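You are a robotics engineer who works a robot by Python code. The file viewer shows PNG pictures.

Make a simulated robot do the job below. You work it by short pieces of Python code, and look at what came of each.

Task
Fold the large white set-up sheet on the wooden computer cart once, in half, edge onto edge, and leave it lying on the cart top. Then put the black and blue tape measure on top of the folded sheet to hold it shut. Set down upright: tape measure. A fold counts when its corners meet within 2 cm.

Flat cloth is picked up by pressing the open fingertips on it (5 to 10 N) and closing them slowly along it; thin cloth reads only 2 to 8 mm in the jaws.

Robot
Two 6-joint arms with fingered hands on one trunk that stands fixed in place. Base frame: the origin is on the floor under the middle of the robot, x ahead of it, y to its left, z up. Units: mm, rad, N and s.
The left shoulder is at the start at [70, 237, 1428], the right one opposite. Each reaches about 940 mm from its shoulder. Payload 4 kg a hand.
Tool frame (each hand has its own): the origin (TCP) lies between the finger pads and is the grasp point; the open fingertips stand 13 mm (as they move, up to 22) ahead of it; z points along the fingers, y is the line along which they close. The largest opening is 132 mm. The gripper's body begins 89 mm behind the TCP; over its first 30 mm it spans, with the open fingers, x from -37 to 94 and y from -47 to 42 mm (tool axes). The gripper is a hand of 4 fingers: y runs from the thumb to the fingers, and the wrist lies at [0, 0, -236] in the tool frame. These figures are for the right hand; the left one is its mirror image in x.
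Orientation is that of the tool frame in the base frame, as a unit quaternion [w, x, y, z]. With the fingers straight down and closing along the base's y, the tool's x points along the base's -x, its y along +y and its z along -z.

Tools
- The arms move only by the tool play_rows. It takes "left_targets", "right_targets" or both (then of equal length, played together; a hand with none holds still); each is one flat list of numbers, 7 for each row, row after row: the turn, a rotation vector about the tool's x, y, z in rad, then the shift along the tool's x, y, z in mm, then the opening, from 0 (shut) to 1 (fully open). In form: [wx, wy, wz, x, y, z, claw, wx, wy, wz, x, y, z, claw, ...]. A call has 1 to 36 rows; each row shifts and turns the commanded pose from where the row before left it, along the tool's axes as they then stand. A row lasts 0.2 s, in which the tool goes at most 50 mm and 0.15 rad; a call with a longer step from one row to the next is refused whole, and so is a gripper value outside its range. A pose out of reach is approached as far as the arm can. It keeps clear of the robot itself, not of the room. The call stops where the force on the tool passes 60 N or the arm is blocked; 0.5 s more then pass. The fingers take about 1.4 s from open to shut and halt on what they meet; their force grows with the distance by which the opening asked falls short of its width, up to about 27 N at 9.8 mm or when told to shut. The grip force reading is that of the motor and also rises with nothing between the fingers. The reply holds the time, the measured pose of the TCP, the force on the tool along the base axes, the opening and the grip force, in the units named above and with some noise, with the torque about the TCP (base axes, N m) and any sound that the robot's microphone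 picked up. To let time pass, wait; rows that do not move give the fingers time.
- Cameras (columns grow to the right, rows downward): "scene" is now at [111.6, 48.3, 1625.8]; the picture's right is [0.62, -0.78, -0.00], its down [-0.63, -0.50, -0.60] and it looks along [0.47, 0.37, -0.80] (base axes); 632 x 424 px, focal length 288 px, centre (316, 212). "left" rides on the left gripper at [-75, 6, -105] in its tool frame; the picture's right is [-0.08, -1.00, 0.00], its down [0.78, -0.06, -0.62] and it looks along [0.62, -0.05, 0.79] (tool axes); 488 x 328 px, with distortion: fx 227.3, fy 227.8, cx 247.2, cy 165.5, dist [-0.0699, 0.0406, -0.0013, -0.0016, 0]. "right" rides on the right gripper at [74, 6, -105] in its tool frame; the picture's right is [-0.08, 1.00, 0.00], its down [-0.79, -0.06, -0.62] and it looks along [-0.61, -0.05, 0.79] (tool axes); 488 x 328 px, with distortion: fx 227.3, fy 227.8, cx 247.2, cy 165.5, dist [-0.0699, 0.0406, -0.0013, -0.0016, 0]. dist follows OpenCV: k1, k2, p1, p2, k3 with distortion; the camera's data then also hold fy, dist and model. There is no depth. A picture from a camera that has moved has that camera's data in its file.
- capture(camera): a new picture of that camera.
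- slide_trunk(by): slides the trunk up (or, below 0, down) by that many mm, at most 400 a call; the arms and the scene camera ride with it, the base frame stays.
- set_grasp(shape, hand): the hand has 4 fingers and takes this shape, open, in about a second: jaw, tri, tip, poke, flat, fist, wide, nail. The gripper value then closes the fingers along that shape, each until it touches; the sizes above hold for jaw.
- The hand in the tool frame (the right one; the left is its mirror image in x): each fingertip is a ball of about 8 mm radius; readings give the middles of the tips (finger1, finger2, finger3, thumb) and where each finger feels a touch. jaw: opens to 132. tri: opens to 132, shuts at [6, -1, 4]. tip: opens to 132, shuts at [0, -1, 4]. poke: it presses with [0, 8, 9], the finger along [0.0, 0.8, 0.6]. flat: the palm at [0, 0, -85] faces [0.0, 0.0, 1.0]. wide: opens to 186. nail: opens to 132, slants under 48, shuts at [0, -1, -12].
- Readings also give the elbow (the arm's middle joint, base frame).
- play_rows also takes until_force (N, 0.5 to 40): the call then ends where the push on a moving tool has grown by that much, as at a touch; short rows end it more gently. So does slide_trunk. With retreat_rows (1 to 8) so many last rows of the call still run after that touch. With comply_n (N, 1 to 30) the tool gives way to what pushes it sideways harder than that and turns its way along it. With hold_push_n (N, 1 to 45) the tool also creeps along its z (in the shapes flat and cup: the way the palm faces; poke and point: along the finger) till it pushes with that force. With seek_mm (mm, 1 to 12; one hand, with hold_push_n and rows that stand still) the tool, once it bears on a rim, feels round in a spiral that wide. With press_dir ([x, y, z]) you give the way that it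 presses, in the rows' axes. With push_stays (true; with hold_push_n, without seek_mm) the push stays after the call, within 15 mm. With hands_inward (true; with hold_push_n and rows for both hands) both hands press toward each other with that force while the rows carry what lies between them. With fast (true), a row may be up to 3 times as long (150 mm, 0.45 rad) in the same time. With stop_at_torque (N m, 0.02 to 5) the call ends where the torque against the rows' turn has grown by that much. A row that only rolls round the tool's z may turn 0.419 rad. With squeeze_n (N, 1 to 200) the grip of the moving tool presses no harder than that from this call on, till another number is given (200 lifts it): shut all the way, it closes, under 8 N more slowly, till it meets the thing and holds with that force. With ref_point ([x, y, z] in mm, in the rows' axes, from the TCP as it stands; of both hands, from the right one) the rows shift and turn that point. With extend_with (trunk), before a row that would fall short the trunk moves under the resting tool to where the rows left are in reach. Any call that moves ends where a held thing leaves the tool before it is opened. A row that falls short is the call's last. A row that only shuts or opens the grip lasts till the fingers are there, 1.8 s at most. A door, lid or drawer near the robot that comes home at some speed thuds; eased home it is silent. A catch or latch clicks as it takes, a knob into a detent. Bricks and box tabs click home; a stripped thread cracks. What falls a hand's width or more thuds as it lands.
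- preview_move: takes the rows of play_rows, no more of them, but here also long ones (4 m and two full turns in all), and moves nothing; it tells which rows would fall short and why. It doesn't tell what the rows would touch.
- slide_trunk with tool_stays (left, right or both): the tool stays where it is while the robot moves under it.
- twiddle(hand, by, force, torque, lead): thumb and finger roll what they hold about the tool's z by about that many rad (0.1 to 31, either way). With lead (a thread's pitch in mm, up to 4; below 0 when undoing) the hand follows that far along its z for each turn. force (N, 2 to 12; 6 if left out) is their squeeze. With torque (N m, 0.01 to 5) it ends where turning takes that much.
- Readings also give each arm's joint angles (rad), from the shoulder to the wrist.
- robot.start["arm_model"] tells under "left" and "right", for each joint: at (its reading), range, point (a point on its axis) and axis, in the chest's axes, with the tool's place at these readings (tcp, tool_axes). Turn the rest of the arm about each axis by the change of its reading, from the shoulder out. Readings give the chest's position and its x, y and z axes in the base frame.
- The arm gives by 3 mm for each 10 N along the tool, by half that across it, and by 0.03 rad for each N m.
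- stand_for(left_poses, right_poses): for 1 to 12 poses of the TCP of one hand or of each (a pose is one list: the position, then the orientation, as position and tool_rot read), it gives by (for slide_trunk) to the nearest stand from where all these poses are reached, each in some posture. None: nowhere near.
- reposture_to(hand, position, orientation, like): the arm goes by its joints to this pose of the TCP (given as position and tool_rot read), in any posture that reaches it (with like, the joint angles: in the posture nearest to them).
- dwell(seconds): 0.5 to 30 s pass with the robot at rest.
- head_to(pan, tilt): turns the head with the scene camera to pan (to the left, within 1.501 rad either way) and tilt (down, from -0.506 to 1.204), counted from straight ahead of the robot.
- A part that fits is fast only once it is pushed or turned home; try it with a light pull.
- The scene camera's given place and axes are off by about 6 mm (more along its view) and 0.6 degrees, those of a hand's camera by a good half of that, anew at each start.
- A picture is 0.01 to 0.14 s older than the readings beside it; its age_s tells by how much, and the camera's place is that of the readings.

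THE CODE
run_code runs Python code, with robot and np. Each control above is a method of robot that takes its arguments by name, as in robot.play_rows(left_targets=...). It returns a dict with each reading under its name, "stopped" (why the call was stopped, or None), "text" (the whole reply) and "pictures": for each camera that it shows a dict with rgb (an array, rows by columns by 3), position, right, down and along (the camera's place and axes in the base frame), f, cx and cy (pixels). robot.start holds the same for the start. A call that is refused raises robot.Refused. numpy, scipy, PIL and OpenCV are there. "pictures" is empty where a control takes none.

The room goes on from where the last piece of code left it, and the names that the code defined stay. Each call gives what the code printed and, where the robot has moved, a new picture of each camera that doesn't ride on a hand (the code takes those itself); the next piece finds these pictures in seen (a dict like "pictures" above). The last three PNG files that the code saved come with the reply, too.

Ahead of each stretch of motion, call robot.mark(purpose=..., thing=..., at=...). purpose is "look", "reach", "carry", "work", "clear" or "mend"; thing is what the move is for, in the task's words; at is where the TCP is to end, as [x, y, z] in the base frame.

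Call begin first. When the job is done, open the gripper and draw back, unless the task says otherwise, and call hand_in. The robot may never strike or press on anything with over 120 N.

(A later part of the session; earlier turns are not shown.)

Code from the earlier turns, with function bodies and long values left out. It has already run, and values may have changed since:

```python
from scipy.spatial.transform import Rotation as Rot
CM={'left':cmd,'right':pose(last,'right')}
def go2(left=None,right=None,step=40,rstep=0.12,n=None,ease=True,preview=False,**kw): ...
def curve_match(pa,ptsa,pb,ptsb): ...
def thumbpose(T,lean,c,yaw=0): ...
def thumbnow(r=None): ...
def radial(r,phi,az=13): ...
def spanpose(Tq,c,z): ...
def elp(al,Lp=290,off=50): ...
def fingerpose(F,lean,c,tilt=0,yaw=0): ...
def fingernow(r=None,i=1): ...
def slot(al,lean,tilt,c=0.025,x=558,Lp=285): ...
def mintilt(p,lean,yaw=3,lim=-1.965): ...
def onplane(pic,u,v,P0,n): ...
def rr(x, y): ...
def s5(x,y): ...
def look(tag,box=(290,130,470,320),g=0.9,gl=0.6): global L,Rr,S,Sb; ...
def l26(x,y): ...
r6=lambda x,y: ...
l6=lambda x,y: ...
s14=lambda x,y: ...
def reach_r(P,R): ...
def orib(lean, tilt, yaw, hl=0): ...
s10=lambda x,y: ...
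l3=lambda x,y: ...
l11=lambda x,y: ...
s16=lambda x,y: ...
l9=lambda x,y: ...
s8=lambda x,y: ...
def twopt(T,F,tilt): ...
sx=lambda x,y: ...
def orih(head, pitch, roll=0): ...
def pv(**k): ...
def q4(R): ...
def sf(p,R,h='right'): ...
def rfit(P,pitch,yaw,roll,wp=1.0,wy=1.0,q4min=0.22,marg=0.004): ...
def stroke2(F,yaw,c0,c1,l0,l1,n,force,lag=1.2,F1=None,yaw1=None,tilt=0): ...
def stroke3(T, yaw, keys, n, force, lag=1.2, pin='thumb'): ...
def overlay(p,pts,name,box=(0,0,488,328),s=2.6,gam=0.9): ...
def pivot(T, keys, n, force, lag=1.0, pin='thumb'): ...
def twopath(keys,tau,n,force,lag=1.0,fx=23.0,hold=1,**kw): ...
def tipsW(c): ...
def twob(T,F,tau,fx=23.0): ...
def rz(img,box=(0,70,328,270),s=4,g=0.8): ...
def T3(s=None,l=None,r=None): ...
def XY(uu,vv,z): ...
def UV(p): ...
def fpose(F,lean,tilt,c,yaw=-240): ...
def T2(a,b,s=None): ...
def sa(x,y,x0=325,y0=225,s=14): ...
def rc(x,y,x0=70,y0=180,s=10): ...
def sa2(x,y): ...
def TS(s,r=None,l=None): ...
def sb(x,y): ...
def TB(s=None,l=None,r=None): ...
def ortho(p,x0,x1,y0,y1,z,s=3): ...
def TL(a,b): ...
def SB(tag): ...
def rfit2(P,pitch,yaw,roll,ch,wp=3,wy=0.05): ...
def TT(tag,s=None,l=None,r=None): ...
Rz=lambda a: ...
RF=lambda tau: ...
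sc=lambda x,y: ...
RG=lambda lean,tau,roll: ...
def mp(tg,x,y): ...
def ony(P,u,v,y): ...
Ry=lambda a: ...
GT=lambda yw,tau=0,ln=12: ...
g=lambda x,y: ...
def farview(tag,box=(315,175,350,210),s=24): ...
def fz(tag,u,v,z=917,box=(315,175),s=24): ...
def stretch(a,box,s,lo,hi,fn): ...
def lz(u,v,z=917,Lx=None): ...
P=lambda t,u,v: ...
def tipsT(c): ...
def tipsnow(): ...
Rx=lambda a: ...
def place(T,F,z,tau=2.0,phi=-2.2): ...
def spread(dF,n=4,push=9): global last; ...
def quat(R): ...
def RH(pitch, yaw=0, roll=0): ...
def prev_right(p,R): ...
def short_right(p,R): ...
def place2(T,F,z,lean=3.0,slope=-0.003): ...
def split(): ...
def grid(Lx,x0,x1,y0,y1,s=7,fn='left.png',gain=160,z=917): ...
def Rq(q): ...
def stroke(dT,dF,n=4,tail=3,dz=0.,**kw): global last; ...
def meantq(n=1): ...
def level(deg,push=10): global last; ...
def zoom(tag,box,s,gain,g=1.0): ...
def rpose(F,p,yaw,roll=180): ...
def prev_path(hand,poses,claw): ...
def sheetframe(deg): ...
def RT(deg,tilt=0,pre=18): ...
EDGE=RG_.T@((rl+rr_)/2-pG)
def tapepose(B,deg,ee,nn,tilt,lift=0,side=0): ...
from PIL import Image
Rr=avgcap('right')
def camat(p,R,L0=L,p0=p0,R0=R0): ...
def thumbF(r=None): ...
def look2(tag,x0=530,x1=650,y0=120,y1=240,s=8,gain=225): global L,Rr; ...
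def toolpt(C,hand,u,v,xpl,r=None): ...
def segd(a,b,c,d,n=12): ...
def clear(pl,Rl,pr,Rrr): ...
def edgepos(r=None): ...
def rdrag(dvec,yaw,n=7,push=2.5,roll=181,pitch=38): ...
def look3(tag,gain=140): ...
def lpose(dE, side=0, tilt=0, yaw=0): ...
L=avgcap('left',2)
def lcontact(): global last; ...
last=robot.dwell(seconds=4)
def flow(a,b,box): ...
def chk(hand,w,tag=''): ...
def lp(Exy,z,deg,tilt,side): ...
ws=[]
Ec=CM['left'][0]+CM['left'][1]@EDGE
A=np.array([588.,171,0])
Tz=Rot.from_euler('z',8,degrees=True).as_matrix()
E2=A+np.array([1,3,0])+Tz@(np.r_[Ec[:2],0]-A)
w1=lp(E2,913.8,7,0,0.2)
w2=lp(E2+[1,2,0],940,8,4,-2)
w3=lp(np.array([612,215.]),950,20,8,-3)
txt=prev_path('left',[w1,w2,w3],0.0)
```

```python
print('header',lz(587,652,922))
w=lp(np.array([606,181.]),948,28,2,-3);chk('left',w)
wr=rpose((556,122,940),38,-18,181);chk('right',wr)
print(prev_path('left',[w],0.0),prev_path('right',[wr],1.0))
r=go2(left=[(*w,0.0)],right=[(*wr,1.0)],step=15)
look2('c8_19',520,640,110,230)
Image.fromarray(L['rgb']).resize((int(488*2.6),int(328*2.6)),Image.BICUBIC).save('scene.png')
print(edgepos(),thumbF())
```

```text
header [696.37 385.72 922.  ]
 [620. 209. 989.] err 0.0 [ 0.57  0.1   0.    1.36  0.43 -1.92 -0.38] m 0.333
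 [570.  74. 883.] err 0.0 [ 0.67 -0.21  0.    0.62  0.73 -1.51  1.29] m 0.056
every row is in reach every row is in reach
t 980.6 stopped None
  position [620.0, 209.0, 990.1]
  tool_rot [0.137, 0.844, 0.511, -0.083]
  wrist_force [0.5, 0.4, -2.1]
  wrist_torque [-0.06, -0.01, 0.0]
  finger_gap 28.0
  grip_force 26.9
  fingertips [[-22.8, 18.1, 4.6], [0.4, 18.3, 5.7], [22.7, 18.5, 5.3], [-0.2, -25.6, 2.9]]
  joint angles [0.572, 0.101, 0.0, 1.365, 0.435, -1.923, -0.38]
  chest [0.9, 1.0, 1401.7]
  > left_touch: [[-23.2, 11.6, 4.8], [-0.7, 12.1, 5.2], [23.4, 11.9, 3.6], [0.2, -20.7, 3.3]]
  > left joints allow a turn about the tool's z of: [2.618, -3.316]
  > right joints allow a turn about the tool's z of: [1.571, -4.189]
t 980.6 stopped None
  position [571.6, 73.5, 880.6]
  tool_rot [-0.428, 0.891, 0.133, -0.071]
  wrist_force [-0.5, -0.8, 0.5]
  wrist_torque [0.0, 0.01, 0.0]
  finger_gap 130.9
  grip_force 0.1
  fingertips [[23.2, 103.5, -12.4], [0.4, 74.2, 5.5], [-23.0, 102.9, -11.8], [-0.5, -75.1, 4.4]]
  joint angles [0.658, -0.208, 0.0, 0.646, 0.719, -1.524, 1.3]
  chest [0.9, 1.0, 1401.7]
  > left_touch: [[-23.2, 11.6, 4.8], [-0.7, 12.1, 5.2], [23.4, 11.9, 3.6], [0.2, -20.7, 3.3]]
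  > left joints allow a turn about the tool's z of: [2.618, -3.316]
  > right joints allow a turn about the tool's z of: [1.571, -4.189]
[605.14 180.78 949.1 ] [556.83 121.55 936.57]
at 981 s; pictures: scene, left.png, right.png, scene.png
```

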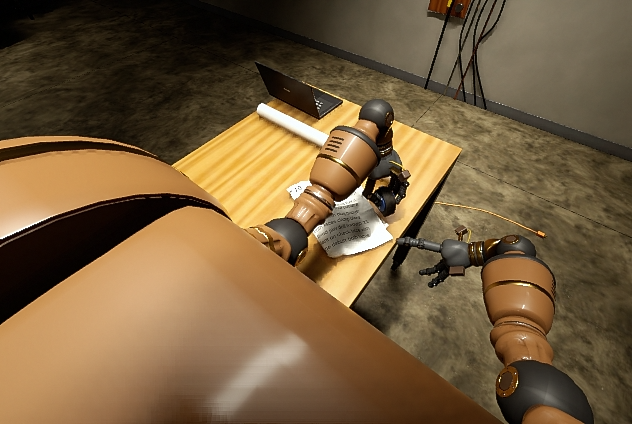

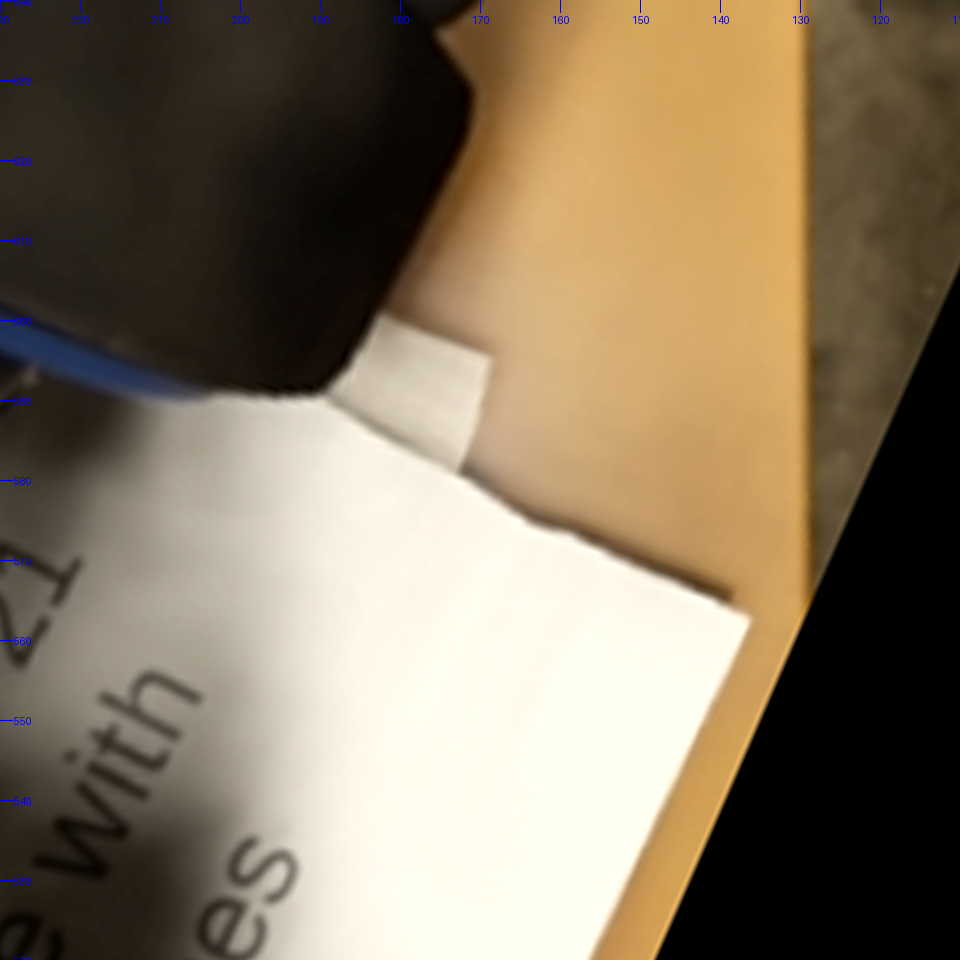

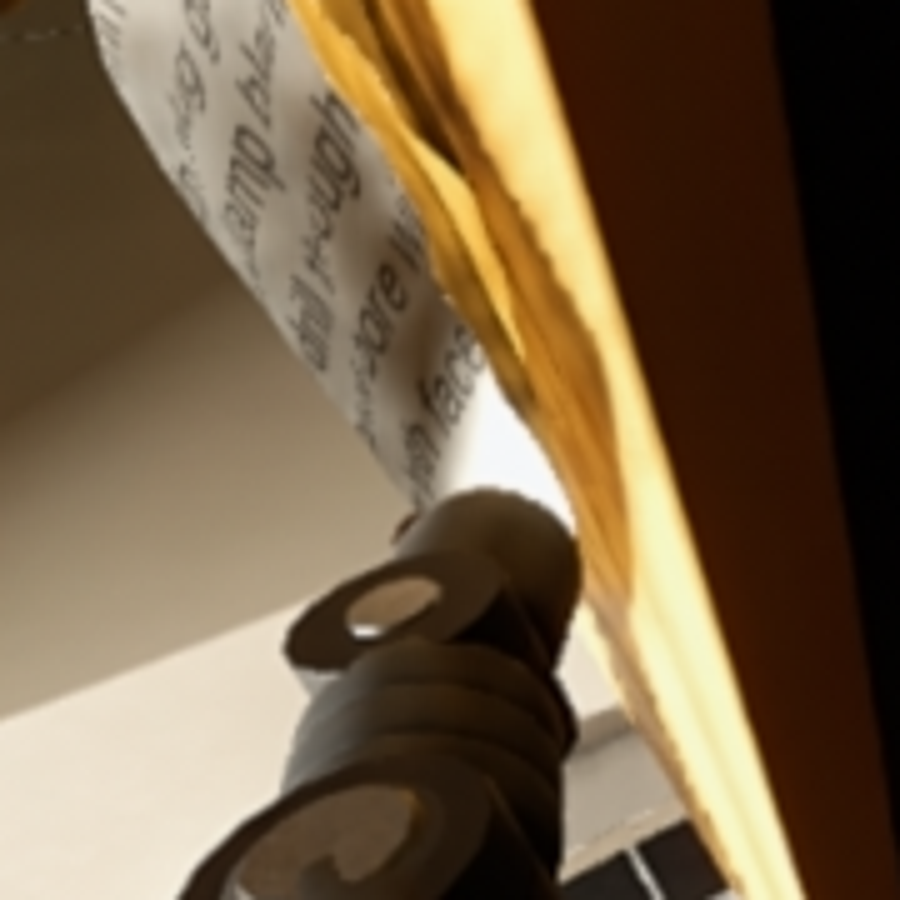

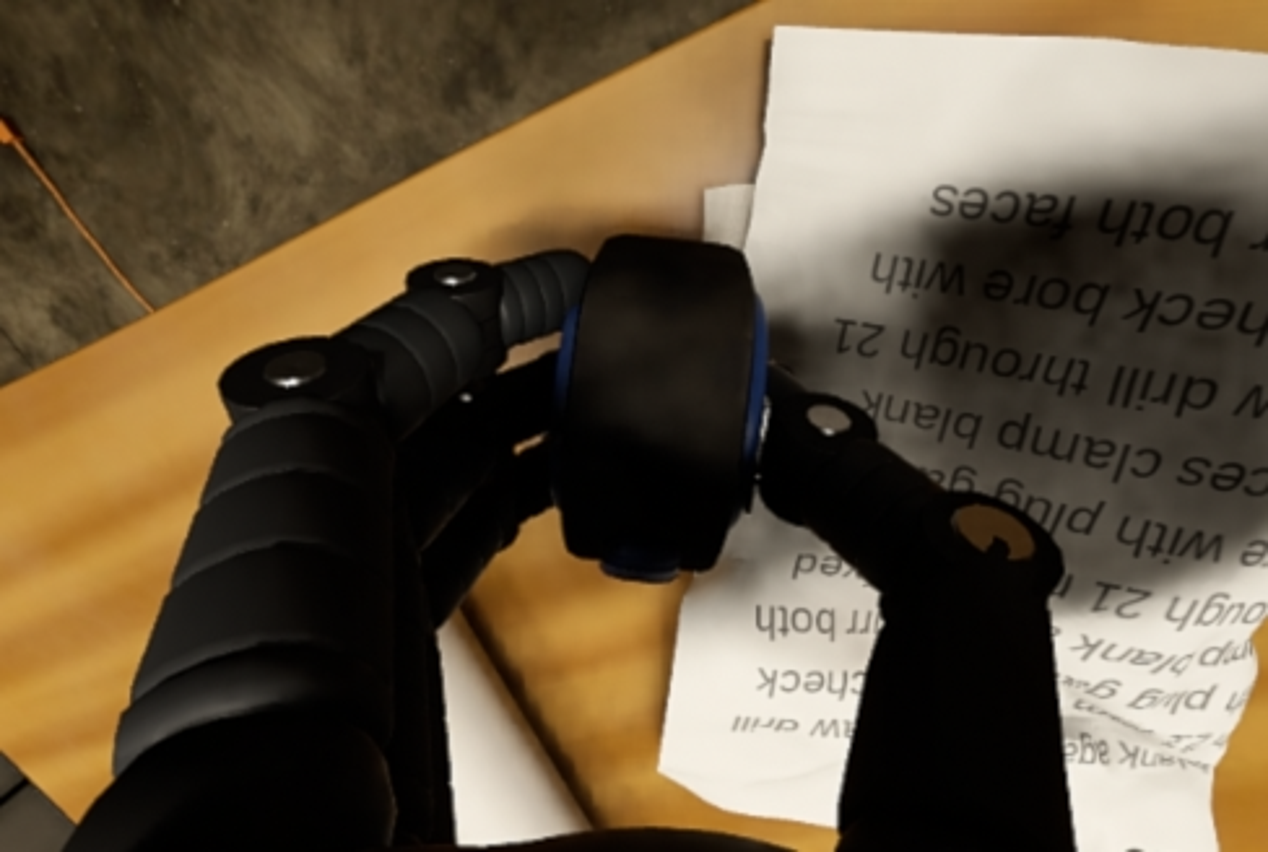

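```python
w0=lp(np.array([613.5,189.]),934,28,3,-2.5);w1=lp(np.array([613.5,189.]),921,28,3,-2.5);w2=lp(np.array([613.5,189.]),908,28,3,-2.5)
wr0=rpose((553,136,942),38,-18,181);wr1=rpose((551,151,939),38,-17.5,181)
for w in (w0,w2): chk('left',w)
for w in (wr0,wr1,rpose((551,151,922),38,-17,181)): chk('right',w)
r=go2(left=[(*w0,0.0),(*w1,0.0)],right=[(*wr0,1.0),(*wr1,1.0)],step=10)
look2('c8_20',520,640,110,230)
Image.fromarray(L['rgb']).resize((int(488*2.6),int(328*2.6)),Image.BICUBIC).save('scene.png')
print(edgepos(),thumbF())
```

```text
[628. 216. 976.] err 0.0 [ 0.58  0.1   0.    1.31  0.41 -1.88 -0.41] m 0.339
 [628. 216. 950.] err 0.0 [ 0.57  0.1   0.    1.25  0.4  -1.81 -0.44] m 0.331
 [567.  88. 885.] err 0.0 [ 0.67 -0.23  0.    0.63  0.72 -1.51  1.31] m 0.032
 [565. 103. 882.] err 0.0 [ 0.67 -0.25  0.    0.6   0.71 -1.47  1.31] m 0.011
 [564. 103. 865.] err 0.0 [ 0.71 -0.24  0.    0.48  0.73 -1.4   1.26] m 0.031
t 981.9 stopped None
  position [629.1, 216.0, 961.3]
  tool_rot [0.129, 0.846, 0.512, -0.076]
  wrist_force [-0.1, -0.9, -3.6]
  wrist_torque [0.02, -0.03, -0.01]
  finger_gap 28.0
  grip_force 26.8
  fingertips [[-22.8, 18.1, 4.6], [0.4, 18.3, 5.7], [22.7, 18.5, 5.3], [-0.2, -25.6, 2.9]]
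  joint angles [0.578, 0.101, 0.0, 1.281, 0.401, -1.852, -0.422]
  chest [1.2, 1.2, 1401.7]
  > left_touch: [[-23.2, 12.3, 5.3], [0.2, 12.4, 5.3], [21.8, 12.8, 3.7], [0.0, -20.2, 3.1]]
  > left joints allow a turn about the tool's z of: [2.443, -3.316]
  > right joints allow a turn about the tool's z of: [1.571, -4.189]
t 981.9 stopped None
  position [565.2, 102.0, 880.0]
  tool_rot [-0.428, 0.891, 0.134, -0.072]
  wrist_force [0.8, 0.4, -0.2]
  wrist_torque [0.03, 0.01, 0.0]
  finger_gap 130.9
  grip_force 0.0
  fingertips [[23.2, 103.5, -12.4], [0.4, 74.2, 5.5], [-23.0, 102.9, -11.8], [-0.5, -75.1, 4.4]]
  joint angles [0.67, -0.25, 0.0, 0.604, 0.695, -1.48, 1.309]
  chest [1.2, 1.2, 1401.7]
  > left_touch: [[-23.2, 12.3, 5.3], [0.2, 12.4, 5.3], [21.8, 12.8, 3.7], [0.0, -20.2, 3.1]]
  > left joints allow a turn about the tool's z of: [2.443, -3.316]
  > right joints allow a turn about the tool's z of: [1.571, -4.189]
[614.4  188.66 919.65] [550.35 150.02 935.98]
at 982 s; pictures: scene, left.png, right.png, scene.png
```

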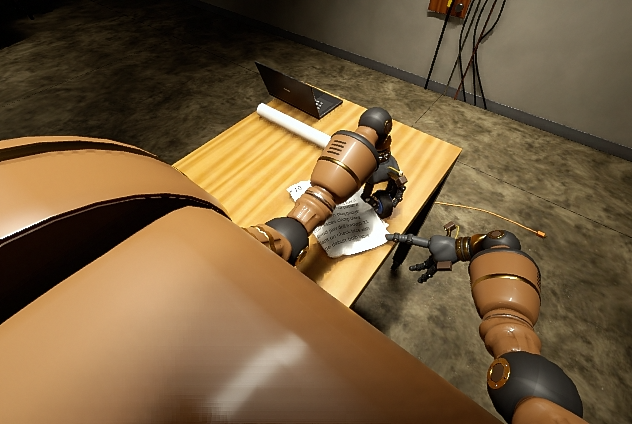

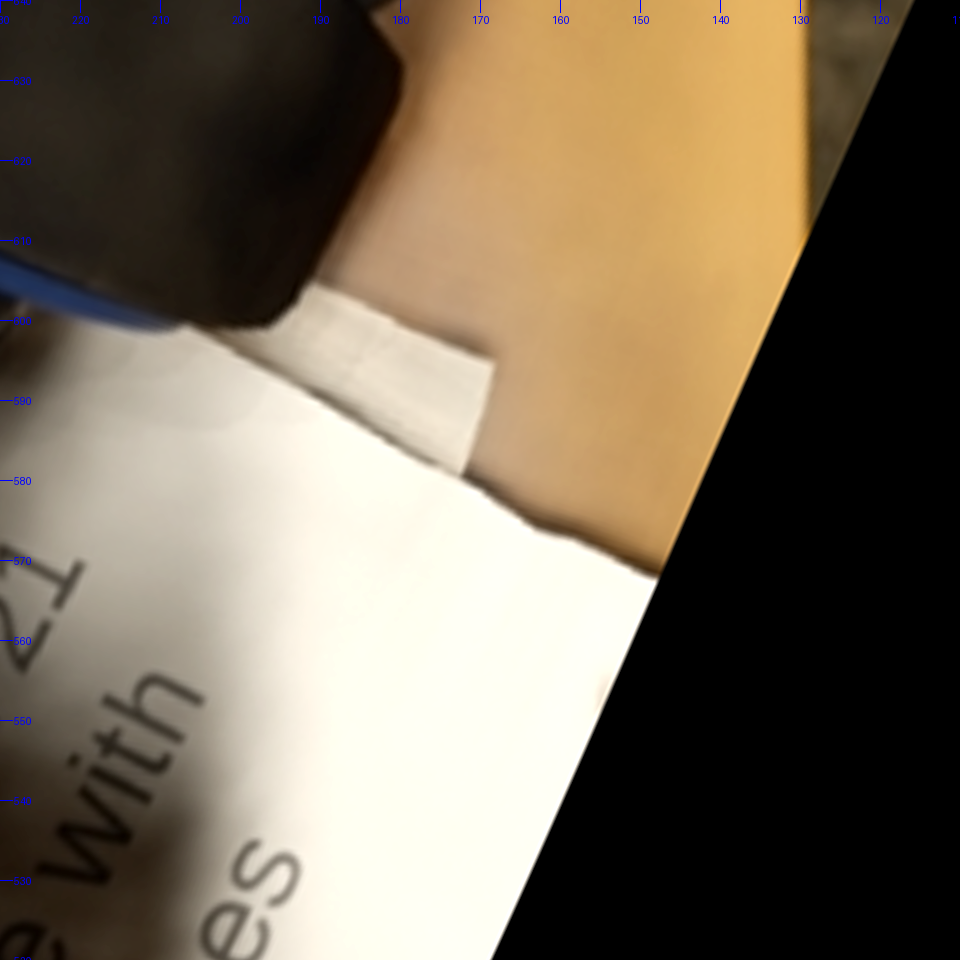

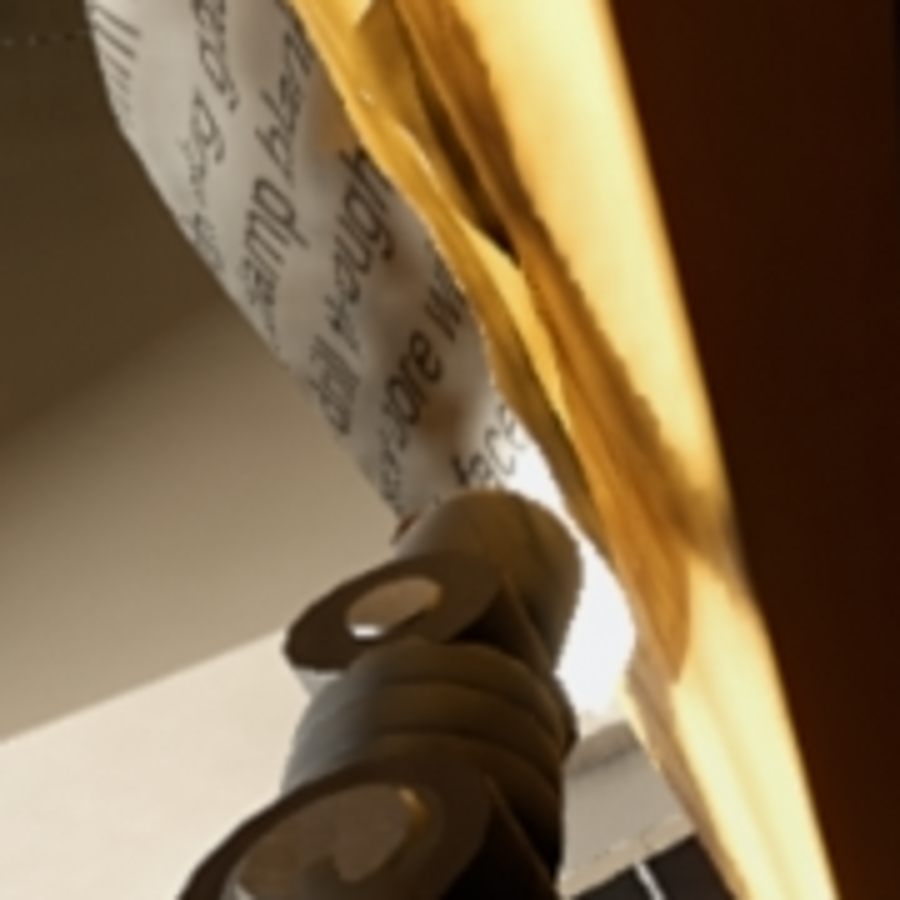

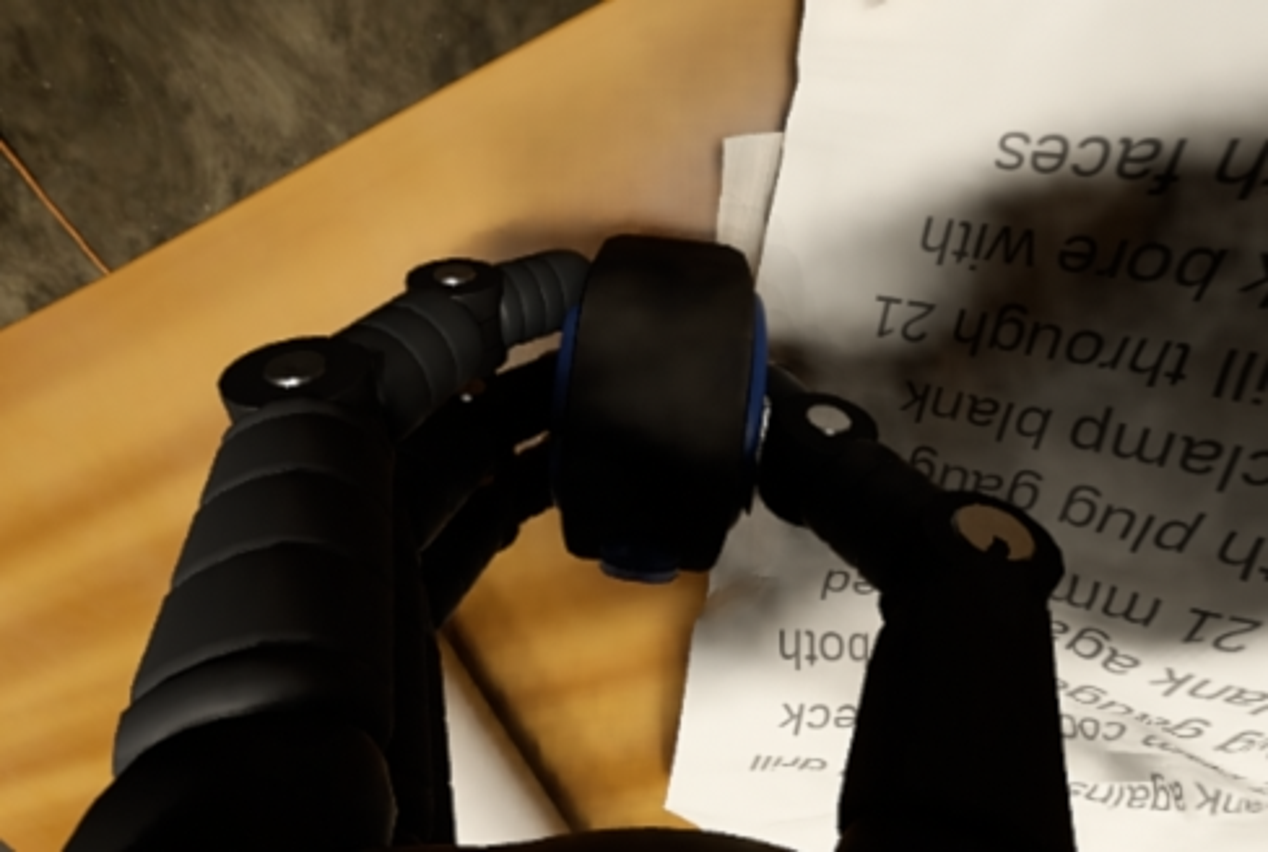

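```python
e_,n_=sheetframe(28)
r=go2(left=[(*lpose(1.2*n_+[0,0,-12]),0.0)],n=12,ease=False,until_force=3.5)
print(edgepos())
r=go2(left=[(*lpose([0,0,-1.6]),0.0)],n=2)
print(edgepos())
robot.mark(purpose='work',thing='set-up sheet, upper corner pushed onto the lower corner',at=[float(v) for v in rpose((582,181,924),38,-9,181)[0]])
r=go2(right=[(*rpose((551,151,930),38,-17.3,181),1.0)],n=3)
r=go2(right=[(*rpose((551,151,918),38,-17,181),1.0)],n=12,ease=False,until_force=1.8)
look2('c8_21',520,640,110,230)
Image.fromarray(L['rgb']).resize((int(488*2.6),int(328*2.6)),Image.BICUBIC).save('scene.png')
print(edgepos(),thumbF(),last['left_wrist_force'])
```

```text
t 984.2 stopped stopped in row 9 (left hand): the force on the tool changed by as much as was asked; the commanded pose now lies on the row's line, as far along as the tool got
  position [626.8, 216.9, 956.7]
  tool_rot [0.129, 0.845, 0.513, -0.077]
  wrist_force [-0.4, 0.2, -2.2]
  wrist_torque [-0.03, 0.03, -0.02]
  finger_gap 28.1
  grip_force 27.2
  fingertips [[-22.8, 18.1, 4.6], [0.4, 18.3, 5.7], [22.7, 18.5, 5.3], [-0.2, -25.6, 2.9]]
  joint angles [0.572, 0.101, 0.0, 1.274, 0.401, -1.84, -0.426]
  chest [0.7, 1.0, 1401.7]
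  > left_touch: [[-22.7, 12.5, 4.7], [-0.1, 12.3, 5.1], [23.5, 11.9, 4.1], [-0.1, -20.7, 3.0]]
  > left joints allow a turn about the tool's z of: [2.443, -3.316]
  > stopped in row 9 (left hand): the force on the tool changed by as much as was asked; the commanded pose now lies on the row's line, as far along as the tool got
[612.08 189.48 915.11]
t 984.7 stopped None
  position [627.3, 217.1, 956.5]
  tool_rot [0.129, 0.845, 0.513, -0.077]
  wrist_force [0.3, -0.1, 0.5]
  wrist_torque [-0.05, 0.03, 0.02]
  finger_gap 28.1
  grip_force 27.0
  fingertips [[-22.8, 18.1, 4.6], [0.4, 18.3, 5.7], [22.7, 18.5, 5.3], [-0.2, -25.6, 2.9]]
  joint angles [0.572, 0.101, 0.0, 1.271, 0.401, -1.838, -0.428]
  chest [0.5, 1.0, 1401.8]
  > left_touch: [[-22.8, 11.5, 3.5], [0.3, 12.0, 4.2], [22.3, 11.8, 4.1], [-0.5, -19.6, 3.4]]
  > left joints allow a turn about the tool's z of: [2.443, -3.316]
[612.58 189.68 914.91]
t 985.7 stopped None
  position [566.3, 101.3, 871.4]
  tool_rot [-0.429, 0.89, 0.134, -0.073]
  wrist_force [0.5, 0.2, -0.1]
  wrist_torque [0.03, -0.02, -0.02]
  finger_gap 130.9
  grip_force 0.2
  fingertips [[23.2, 103.5, -12.4], [0.4, 74.2, 5.5], [-23.0, 102.9, -11.8], [-0.5, -75.1, 4.4]]
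  joint angles [0.695, -0.246, 0.0, 0.536, 0.707, -1.445, 1.279]
  chest [0.6, 1.0, 1401.7]
  > left_touch: [[-22.6, 11.8, 4.0], [0.4, 11.6, 4.3], [22.7, 11.9, 4.0], [0.5, -19.0, 2.5]]
  > right joints allow a turn about the tool's z of: [1.571, -4.189]
t 987.8 stopped stopped in row 8 (right hand): the force on the tool changed by as much as was asked; the commanded pose now lies on the row's line, as far along as the tool got
  position [565.4, 101.4, 865.7]
  tool_rot [-0.43, 0.891, 0.129, -0.071]
  wrist_force [0.3, -0.8, 0.7]
  wrist_torque [0.07, 0.02, -0.02]
  finger_gap 131.8
  grip_force 0.0
  fingertips [[23.2, 103.5, -12.4], [0.4, 74.2, 5.5], [-23.0, 102.9, -11.8], [-0.4, -76.2, 2.8]]
  joint angles [0.705, -0.243, 0.0, 0.497, 0.717, -1.419, 1.265]
  chest [0.5, 1.0, 1401.7]
  > left_touch: [[-22.9, 11.2, 3.7], [-0.3, 12.4, 4.4], [23.4, 12.3, 4.0], [-0.1, -19.6, 2.9]]
  > right_touch: [-, -, -, [0.4, -68.9, 8.7]]
  > right joints allow a turn about the tool's z of: [1.745, -4.189]
  > stopped in row 8 (right hand): the force on the tool changed by as much as was asked; the commanded pose now lies on the row's line, as far along as the tool got
[612.38 189.78 915.01] [551.49 148.88 923.73] [0.1, 0.7, -0.2]
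at 988 s; pictures: scene, left.png, right.png, scene.png
```

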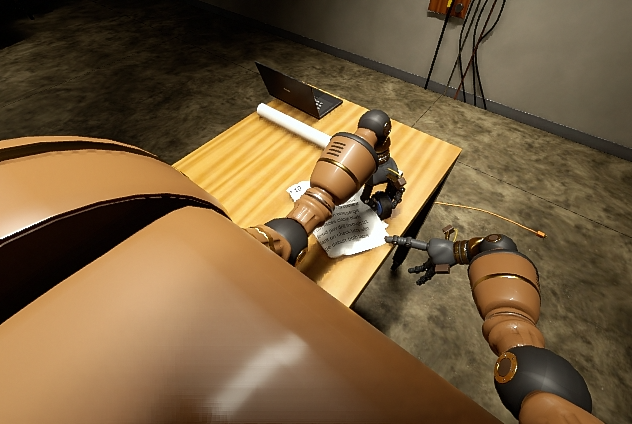

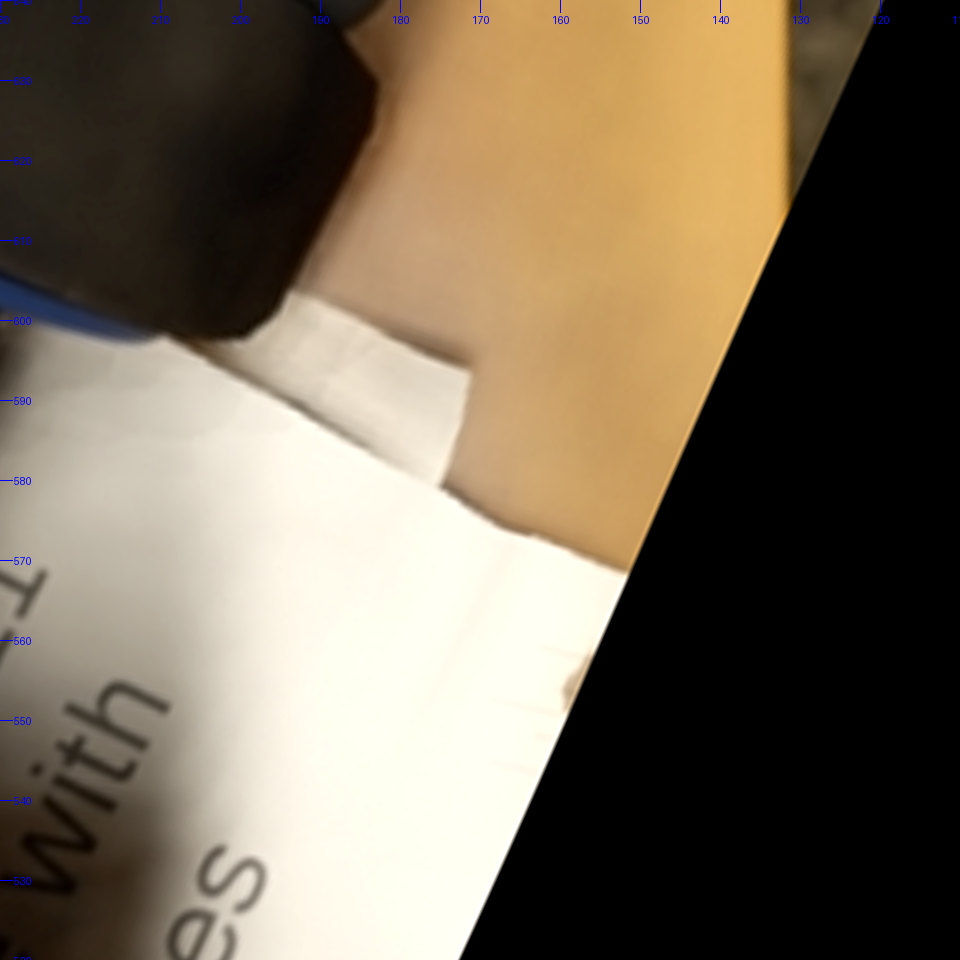

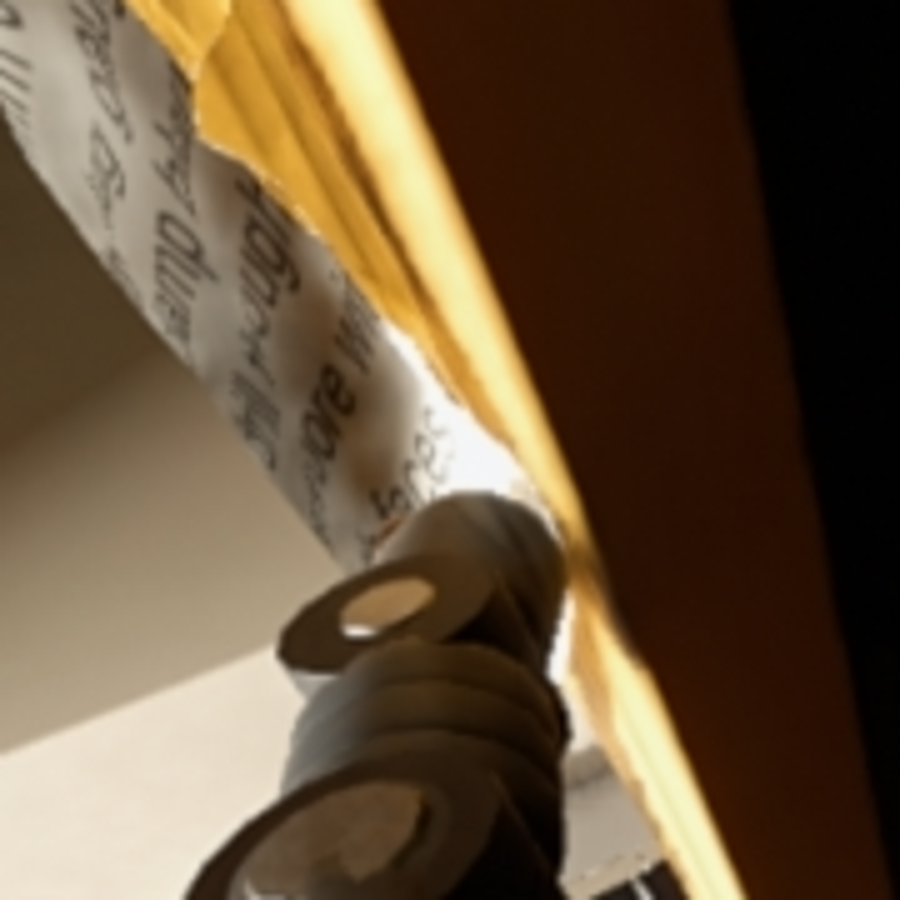

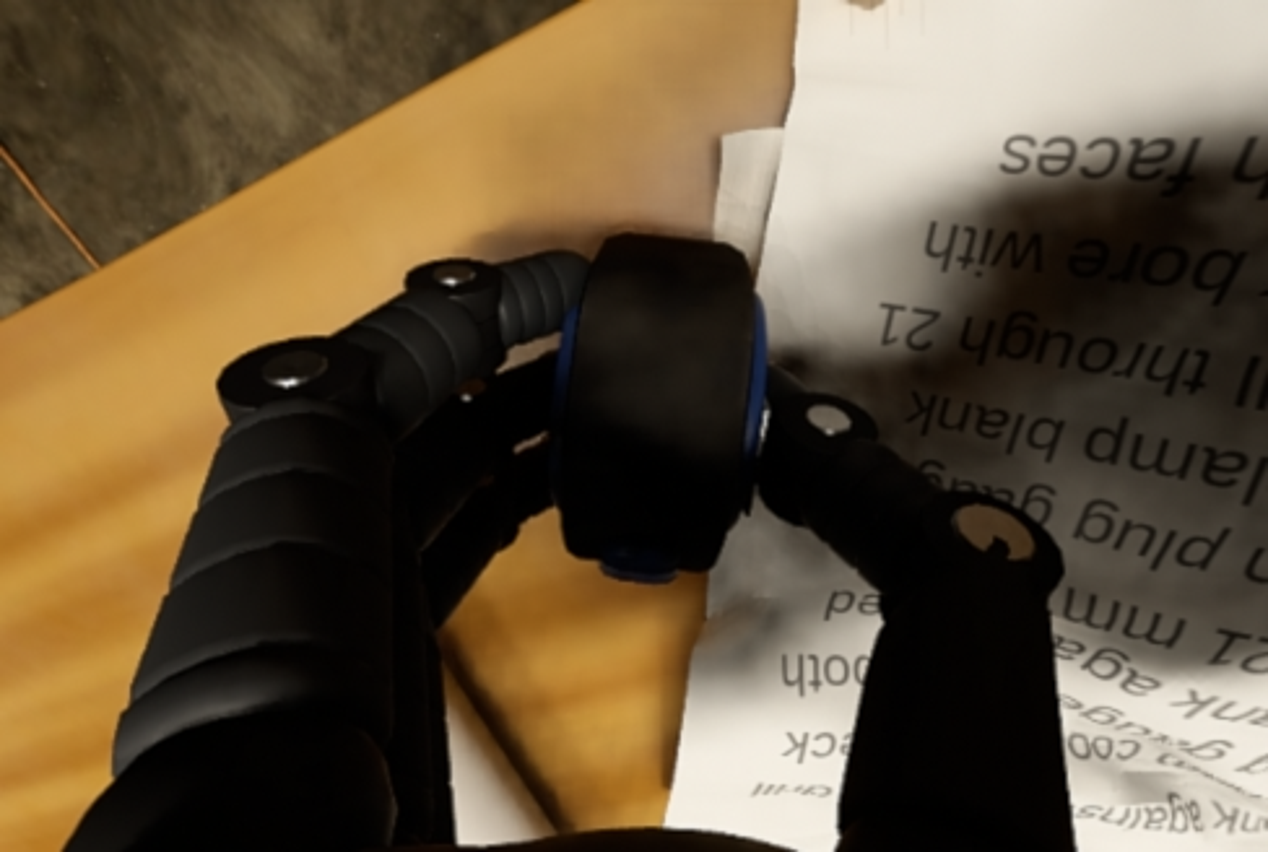

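```python
r=go2(left=[(*lpose([0,0,-1.2]),0.0)],n=2)
for F,yaw in [((560.7,160.7,924),-14.5),((570,172.5,924),-12),((579,184,924),-9.5),((583,189,924),-8.5)]: chk('right',rpose(F,38,yaw,181))
r=rdrag(np.array([9.2,11.8,0]),-14.5,n=7)
def look4(tag):
    look2(tag,520,640,110,230)
    Image.fromarray(L['rgb']).resize((int(488*2.6),int(328*2.6)),Image.BICUBIC).save('scene.png')
look4('c8_22')
```

```text
t 988.6 stopped None
  position [628.6, 215.8, 955.8]
  tool_rot [0.129, 0.845, 0.513, -0.077]
  wrist_force [-0.1, 0.3, 0.5]
  wrist_torque [-0.04, 0.05, 0.05]
  finger_gap 28.1
  grip_force 26.9
  fingertips [[-22.8, 18.1, 4.6], [0.4, 18.3, 5.7], [22.7, 18.5, 5.3], [-0.2, -25.6, 2.9]]
  joint angles [0.574, 0.101, 0.0, 1.269, 0.401, -1.838, -0.428]
  chest [0.4, 0.7, 1401.8]
  > left_touch: [[-22.8, 12.8, 4.2], [-0.4, 12.1, 5.4], [23.8, 12.0, 4.5], [0.0, -20.8, 3.3]]
  > right_touch: [-, -, -, [0.0, -68.7, 8.8]]
  > left joints allow a turn about the tool's z of: [2.443, -3.316]
 [572. 112. 867.] err 0.0 [ 0.71 -0.25  0.    0.48  0.73 -1.36  1.29] m 0.022
 [579. 123. 867.] err 0.0 [ 0.73 -0.26  0.    0.44  0.74 -1.31  1.31] m 0.014
 [586. 135. 867.] err 0.0 [ 0.75 -0.28  0.    0.4   0.75 -1.25  1.33] m 0.007
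 [589. 139. 867.] err 0.0 [ 0.76 -0.28  0.    0.37  0.76 -1.22  1.34] m 0.006
t 990.4 stopped None
  position [572.1, 112.1, 866.5]
  tool_rot [-0.434, 0.892, 0.108, -0.061]
  wrist_force [-0.4, -0.1, 2.0]
  wrist_torque [0.14, -0.01, 0.04]
  finger_gap 130.7
  grip_force 0.0
  fingertips [[23.2, 103.5, -12.4], [0.4, 74.2, 5.5], [-23.0, 102.9, -11.8], [-0.1, -74.9, 2.6]]
  joint angles [0.703, -0.253, 0.0, 0.497, 0.728, -1.375, 1.295]
  chest [-0.9, 0.6, 1401.3]
  > left_touch: [[-23.0, 11.9, 3.7], [-0.1, 12.1, 5.6], [22.7, 12.3, 3.4], [-0.5, -20.6, 3.4]]
  > right_touch: [-, -, -, [0.2, -68.1, 8.9]]
  > right joints allow a turn about the tool's z of: [1.571, -4.189]
F [561.  159.  923.9] left force [0.6, -0.4, 2.1]
at 990 s; pictures: scene, left.png, right.png, scene.png
```

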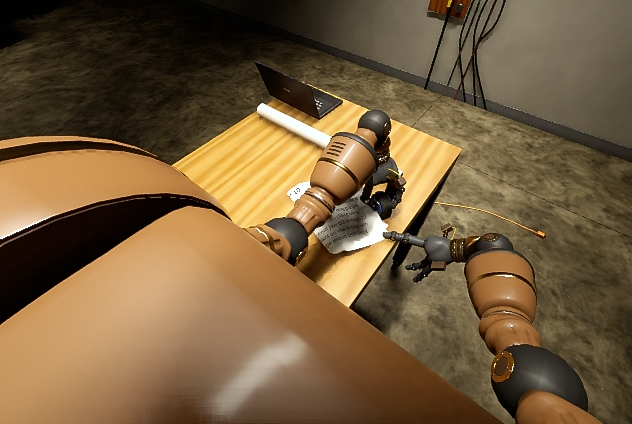

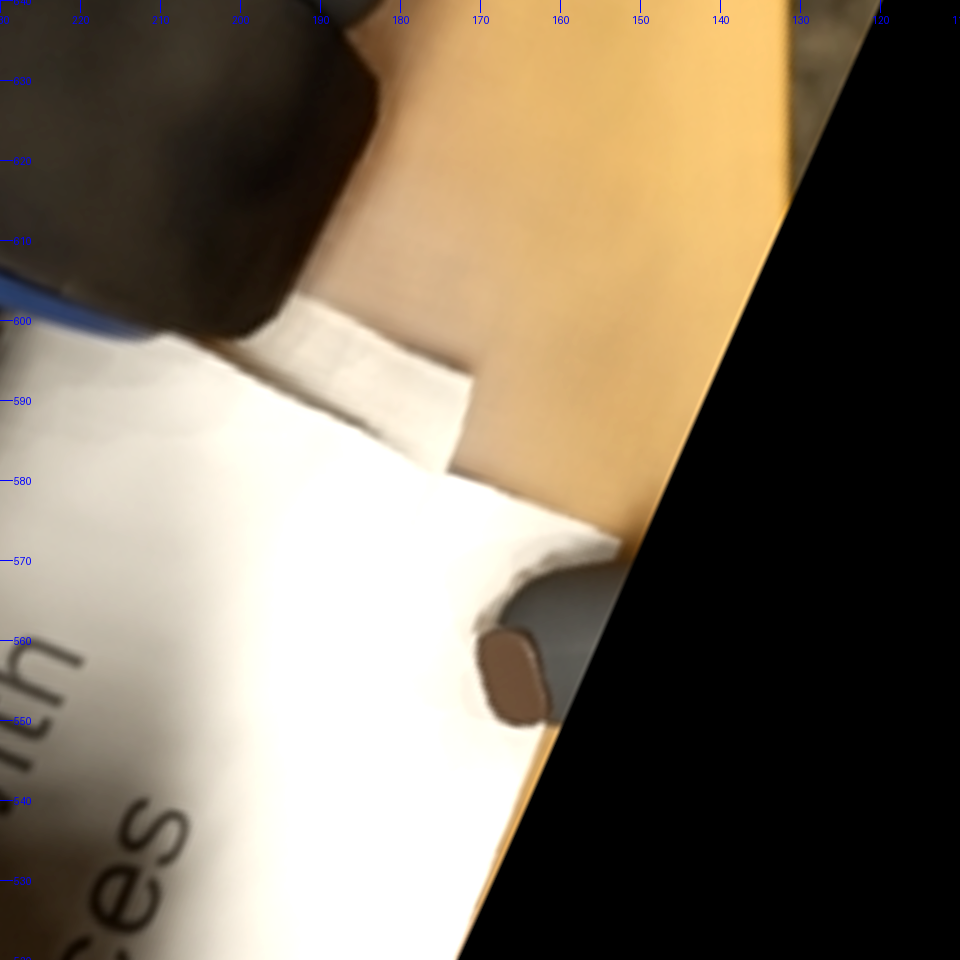

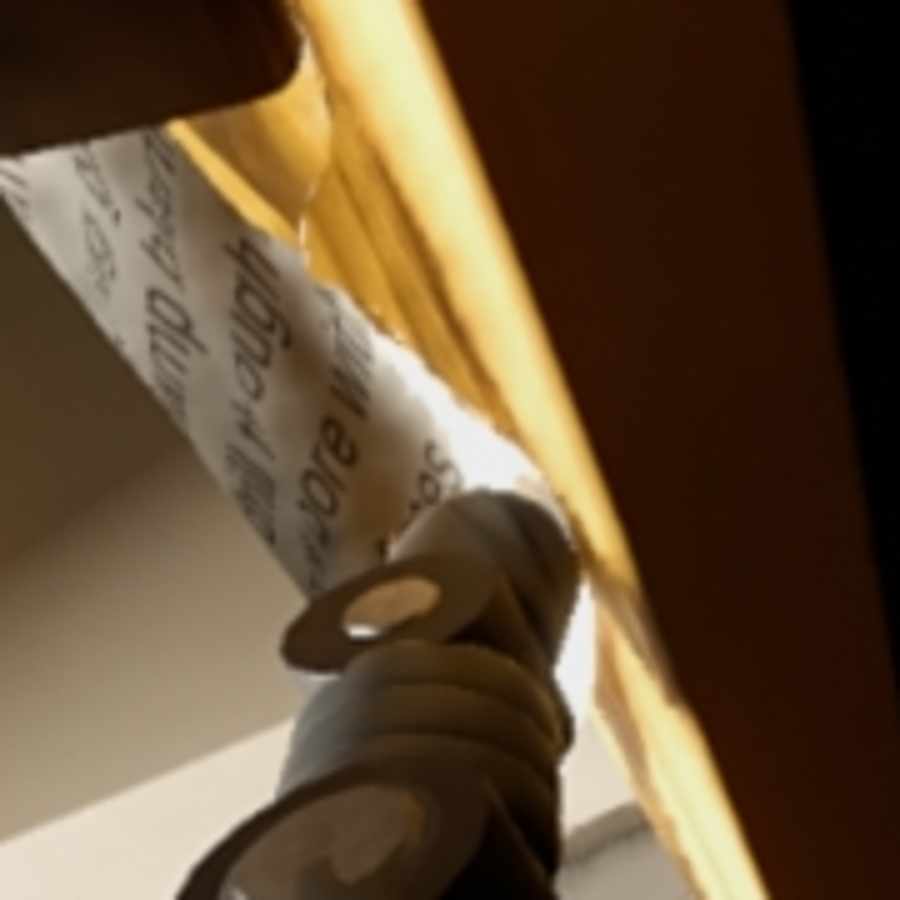

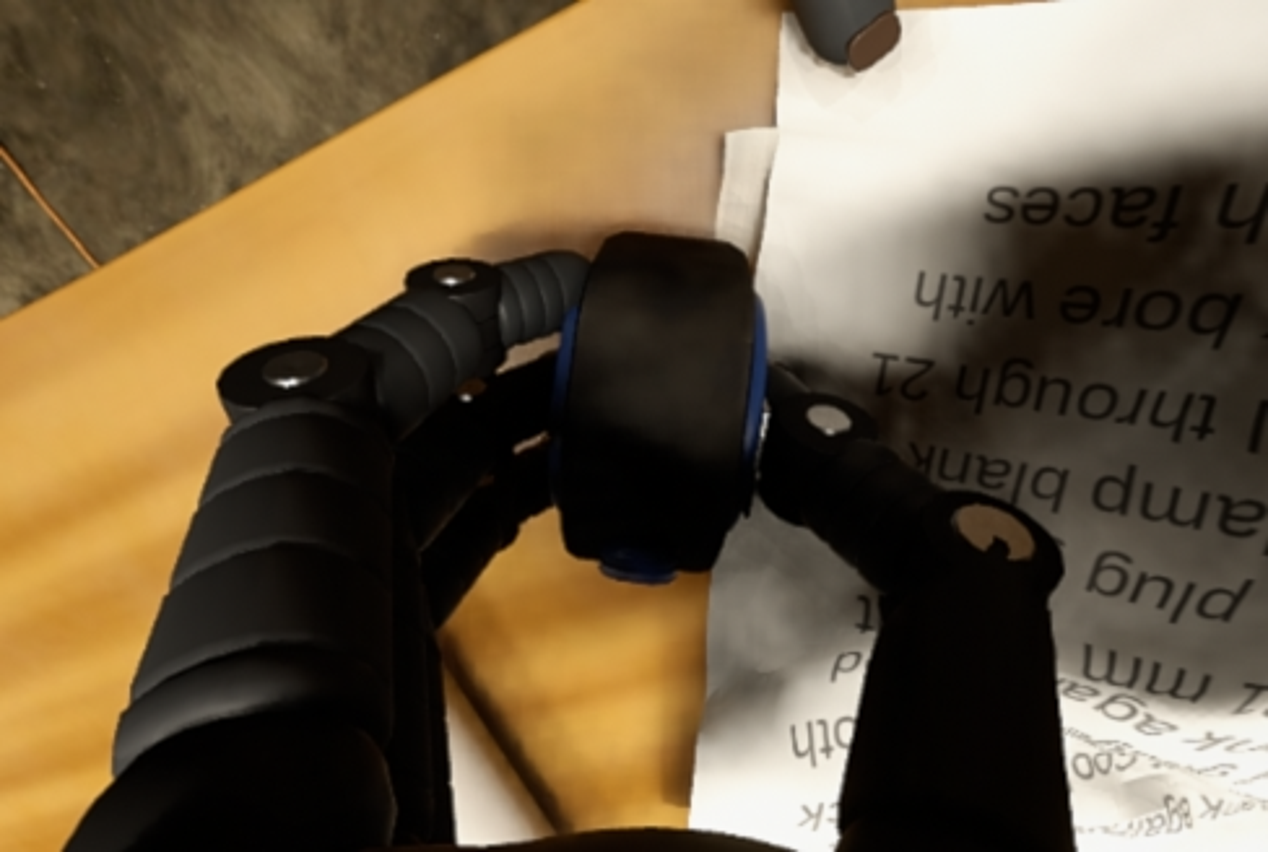

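```python
r=rdrag(np.array([7.6,10.6,0]),-12.5,n=7)
look4('c8_23')
```

```text
t 992.1 stopped None
  position [576.0, 122.0, 868.0]
  tool_rot [-0.434, 0.895, 0.091, -0.051]
  wrist_force [-0.2, -1.2, 2.6]
  wrist_torque [0.17, 0.05, 0.04]
  finger_gap 131.4
  grip_force 0.0
  fingertips [[23.2, 103.5, -12.4], [0.4, 74.2, 5.5], [-23.0, 102.9, -11.8], [0.1, -75.0, 4.3]]
  joint angles [0.707, -0.267, 0.0, 0.485, 0.728, -1.33, 1.325]
  chest [-1.1, 0.5, 1401.3]
  > left_touch: [[-23.9, 12.1, 4.5], [0.1, 11.9, 5.0], [22.7, 11.8, 4.0], [0.2, -19.1, 3.5]]
  > right_touch: [-, -, -, [-0.8, -68.2, 9.7]]
  > right joints allow a turn about the tool's z of: [1.571, -4.189]
F [566.5 170.8 924.3] left force [1.2, 0.4, 2.2]
at 993 s; pictures: scene, left.png, right.png, scene.png
```

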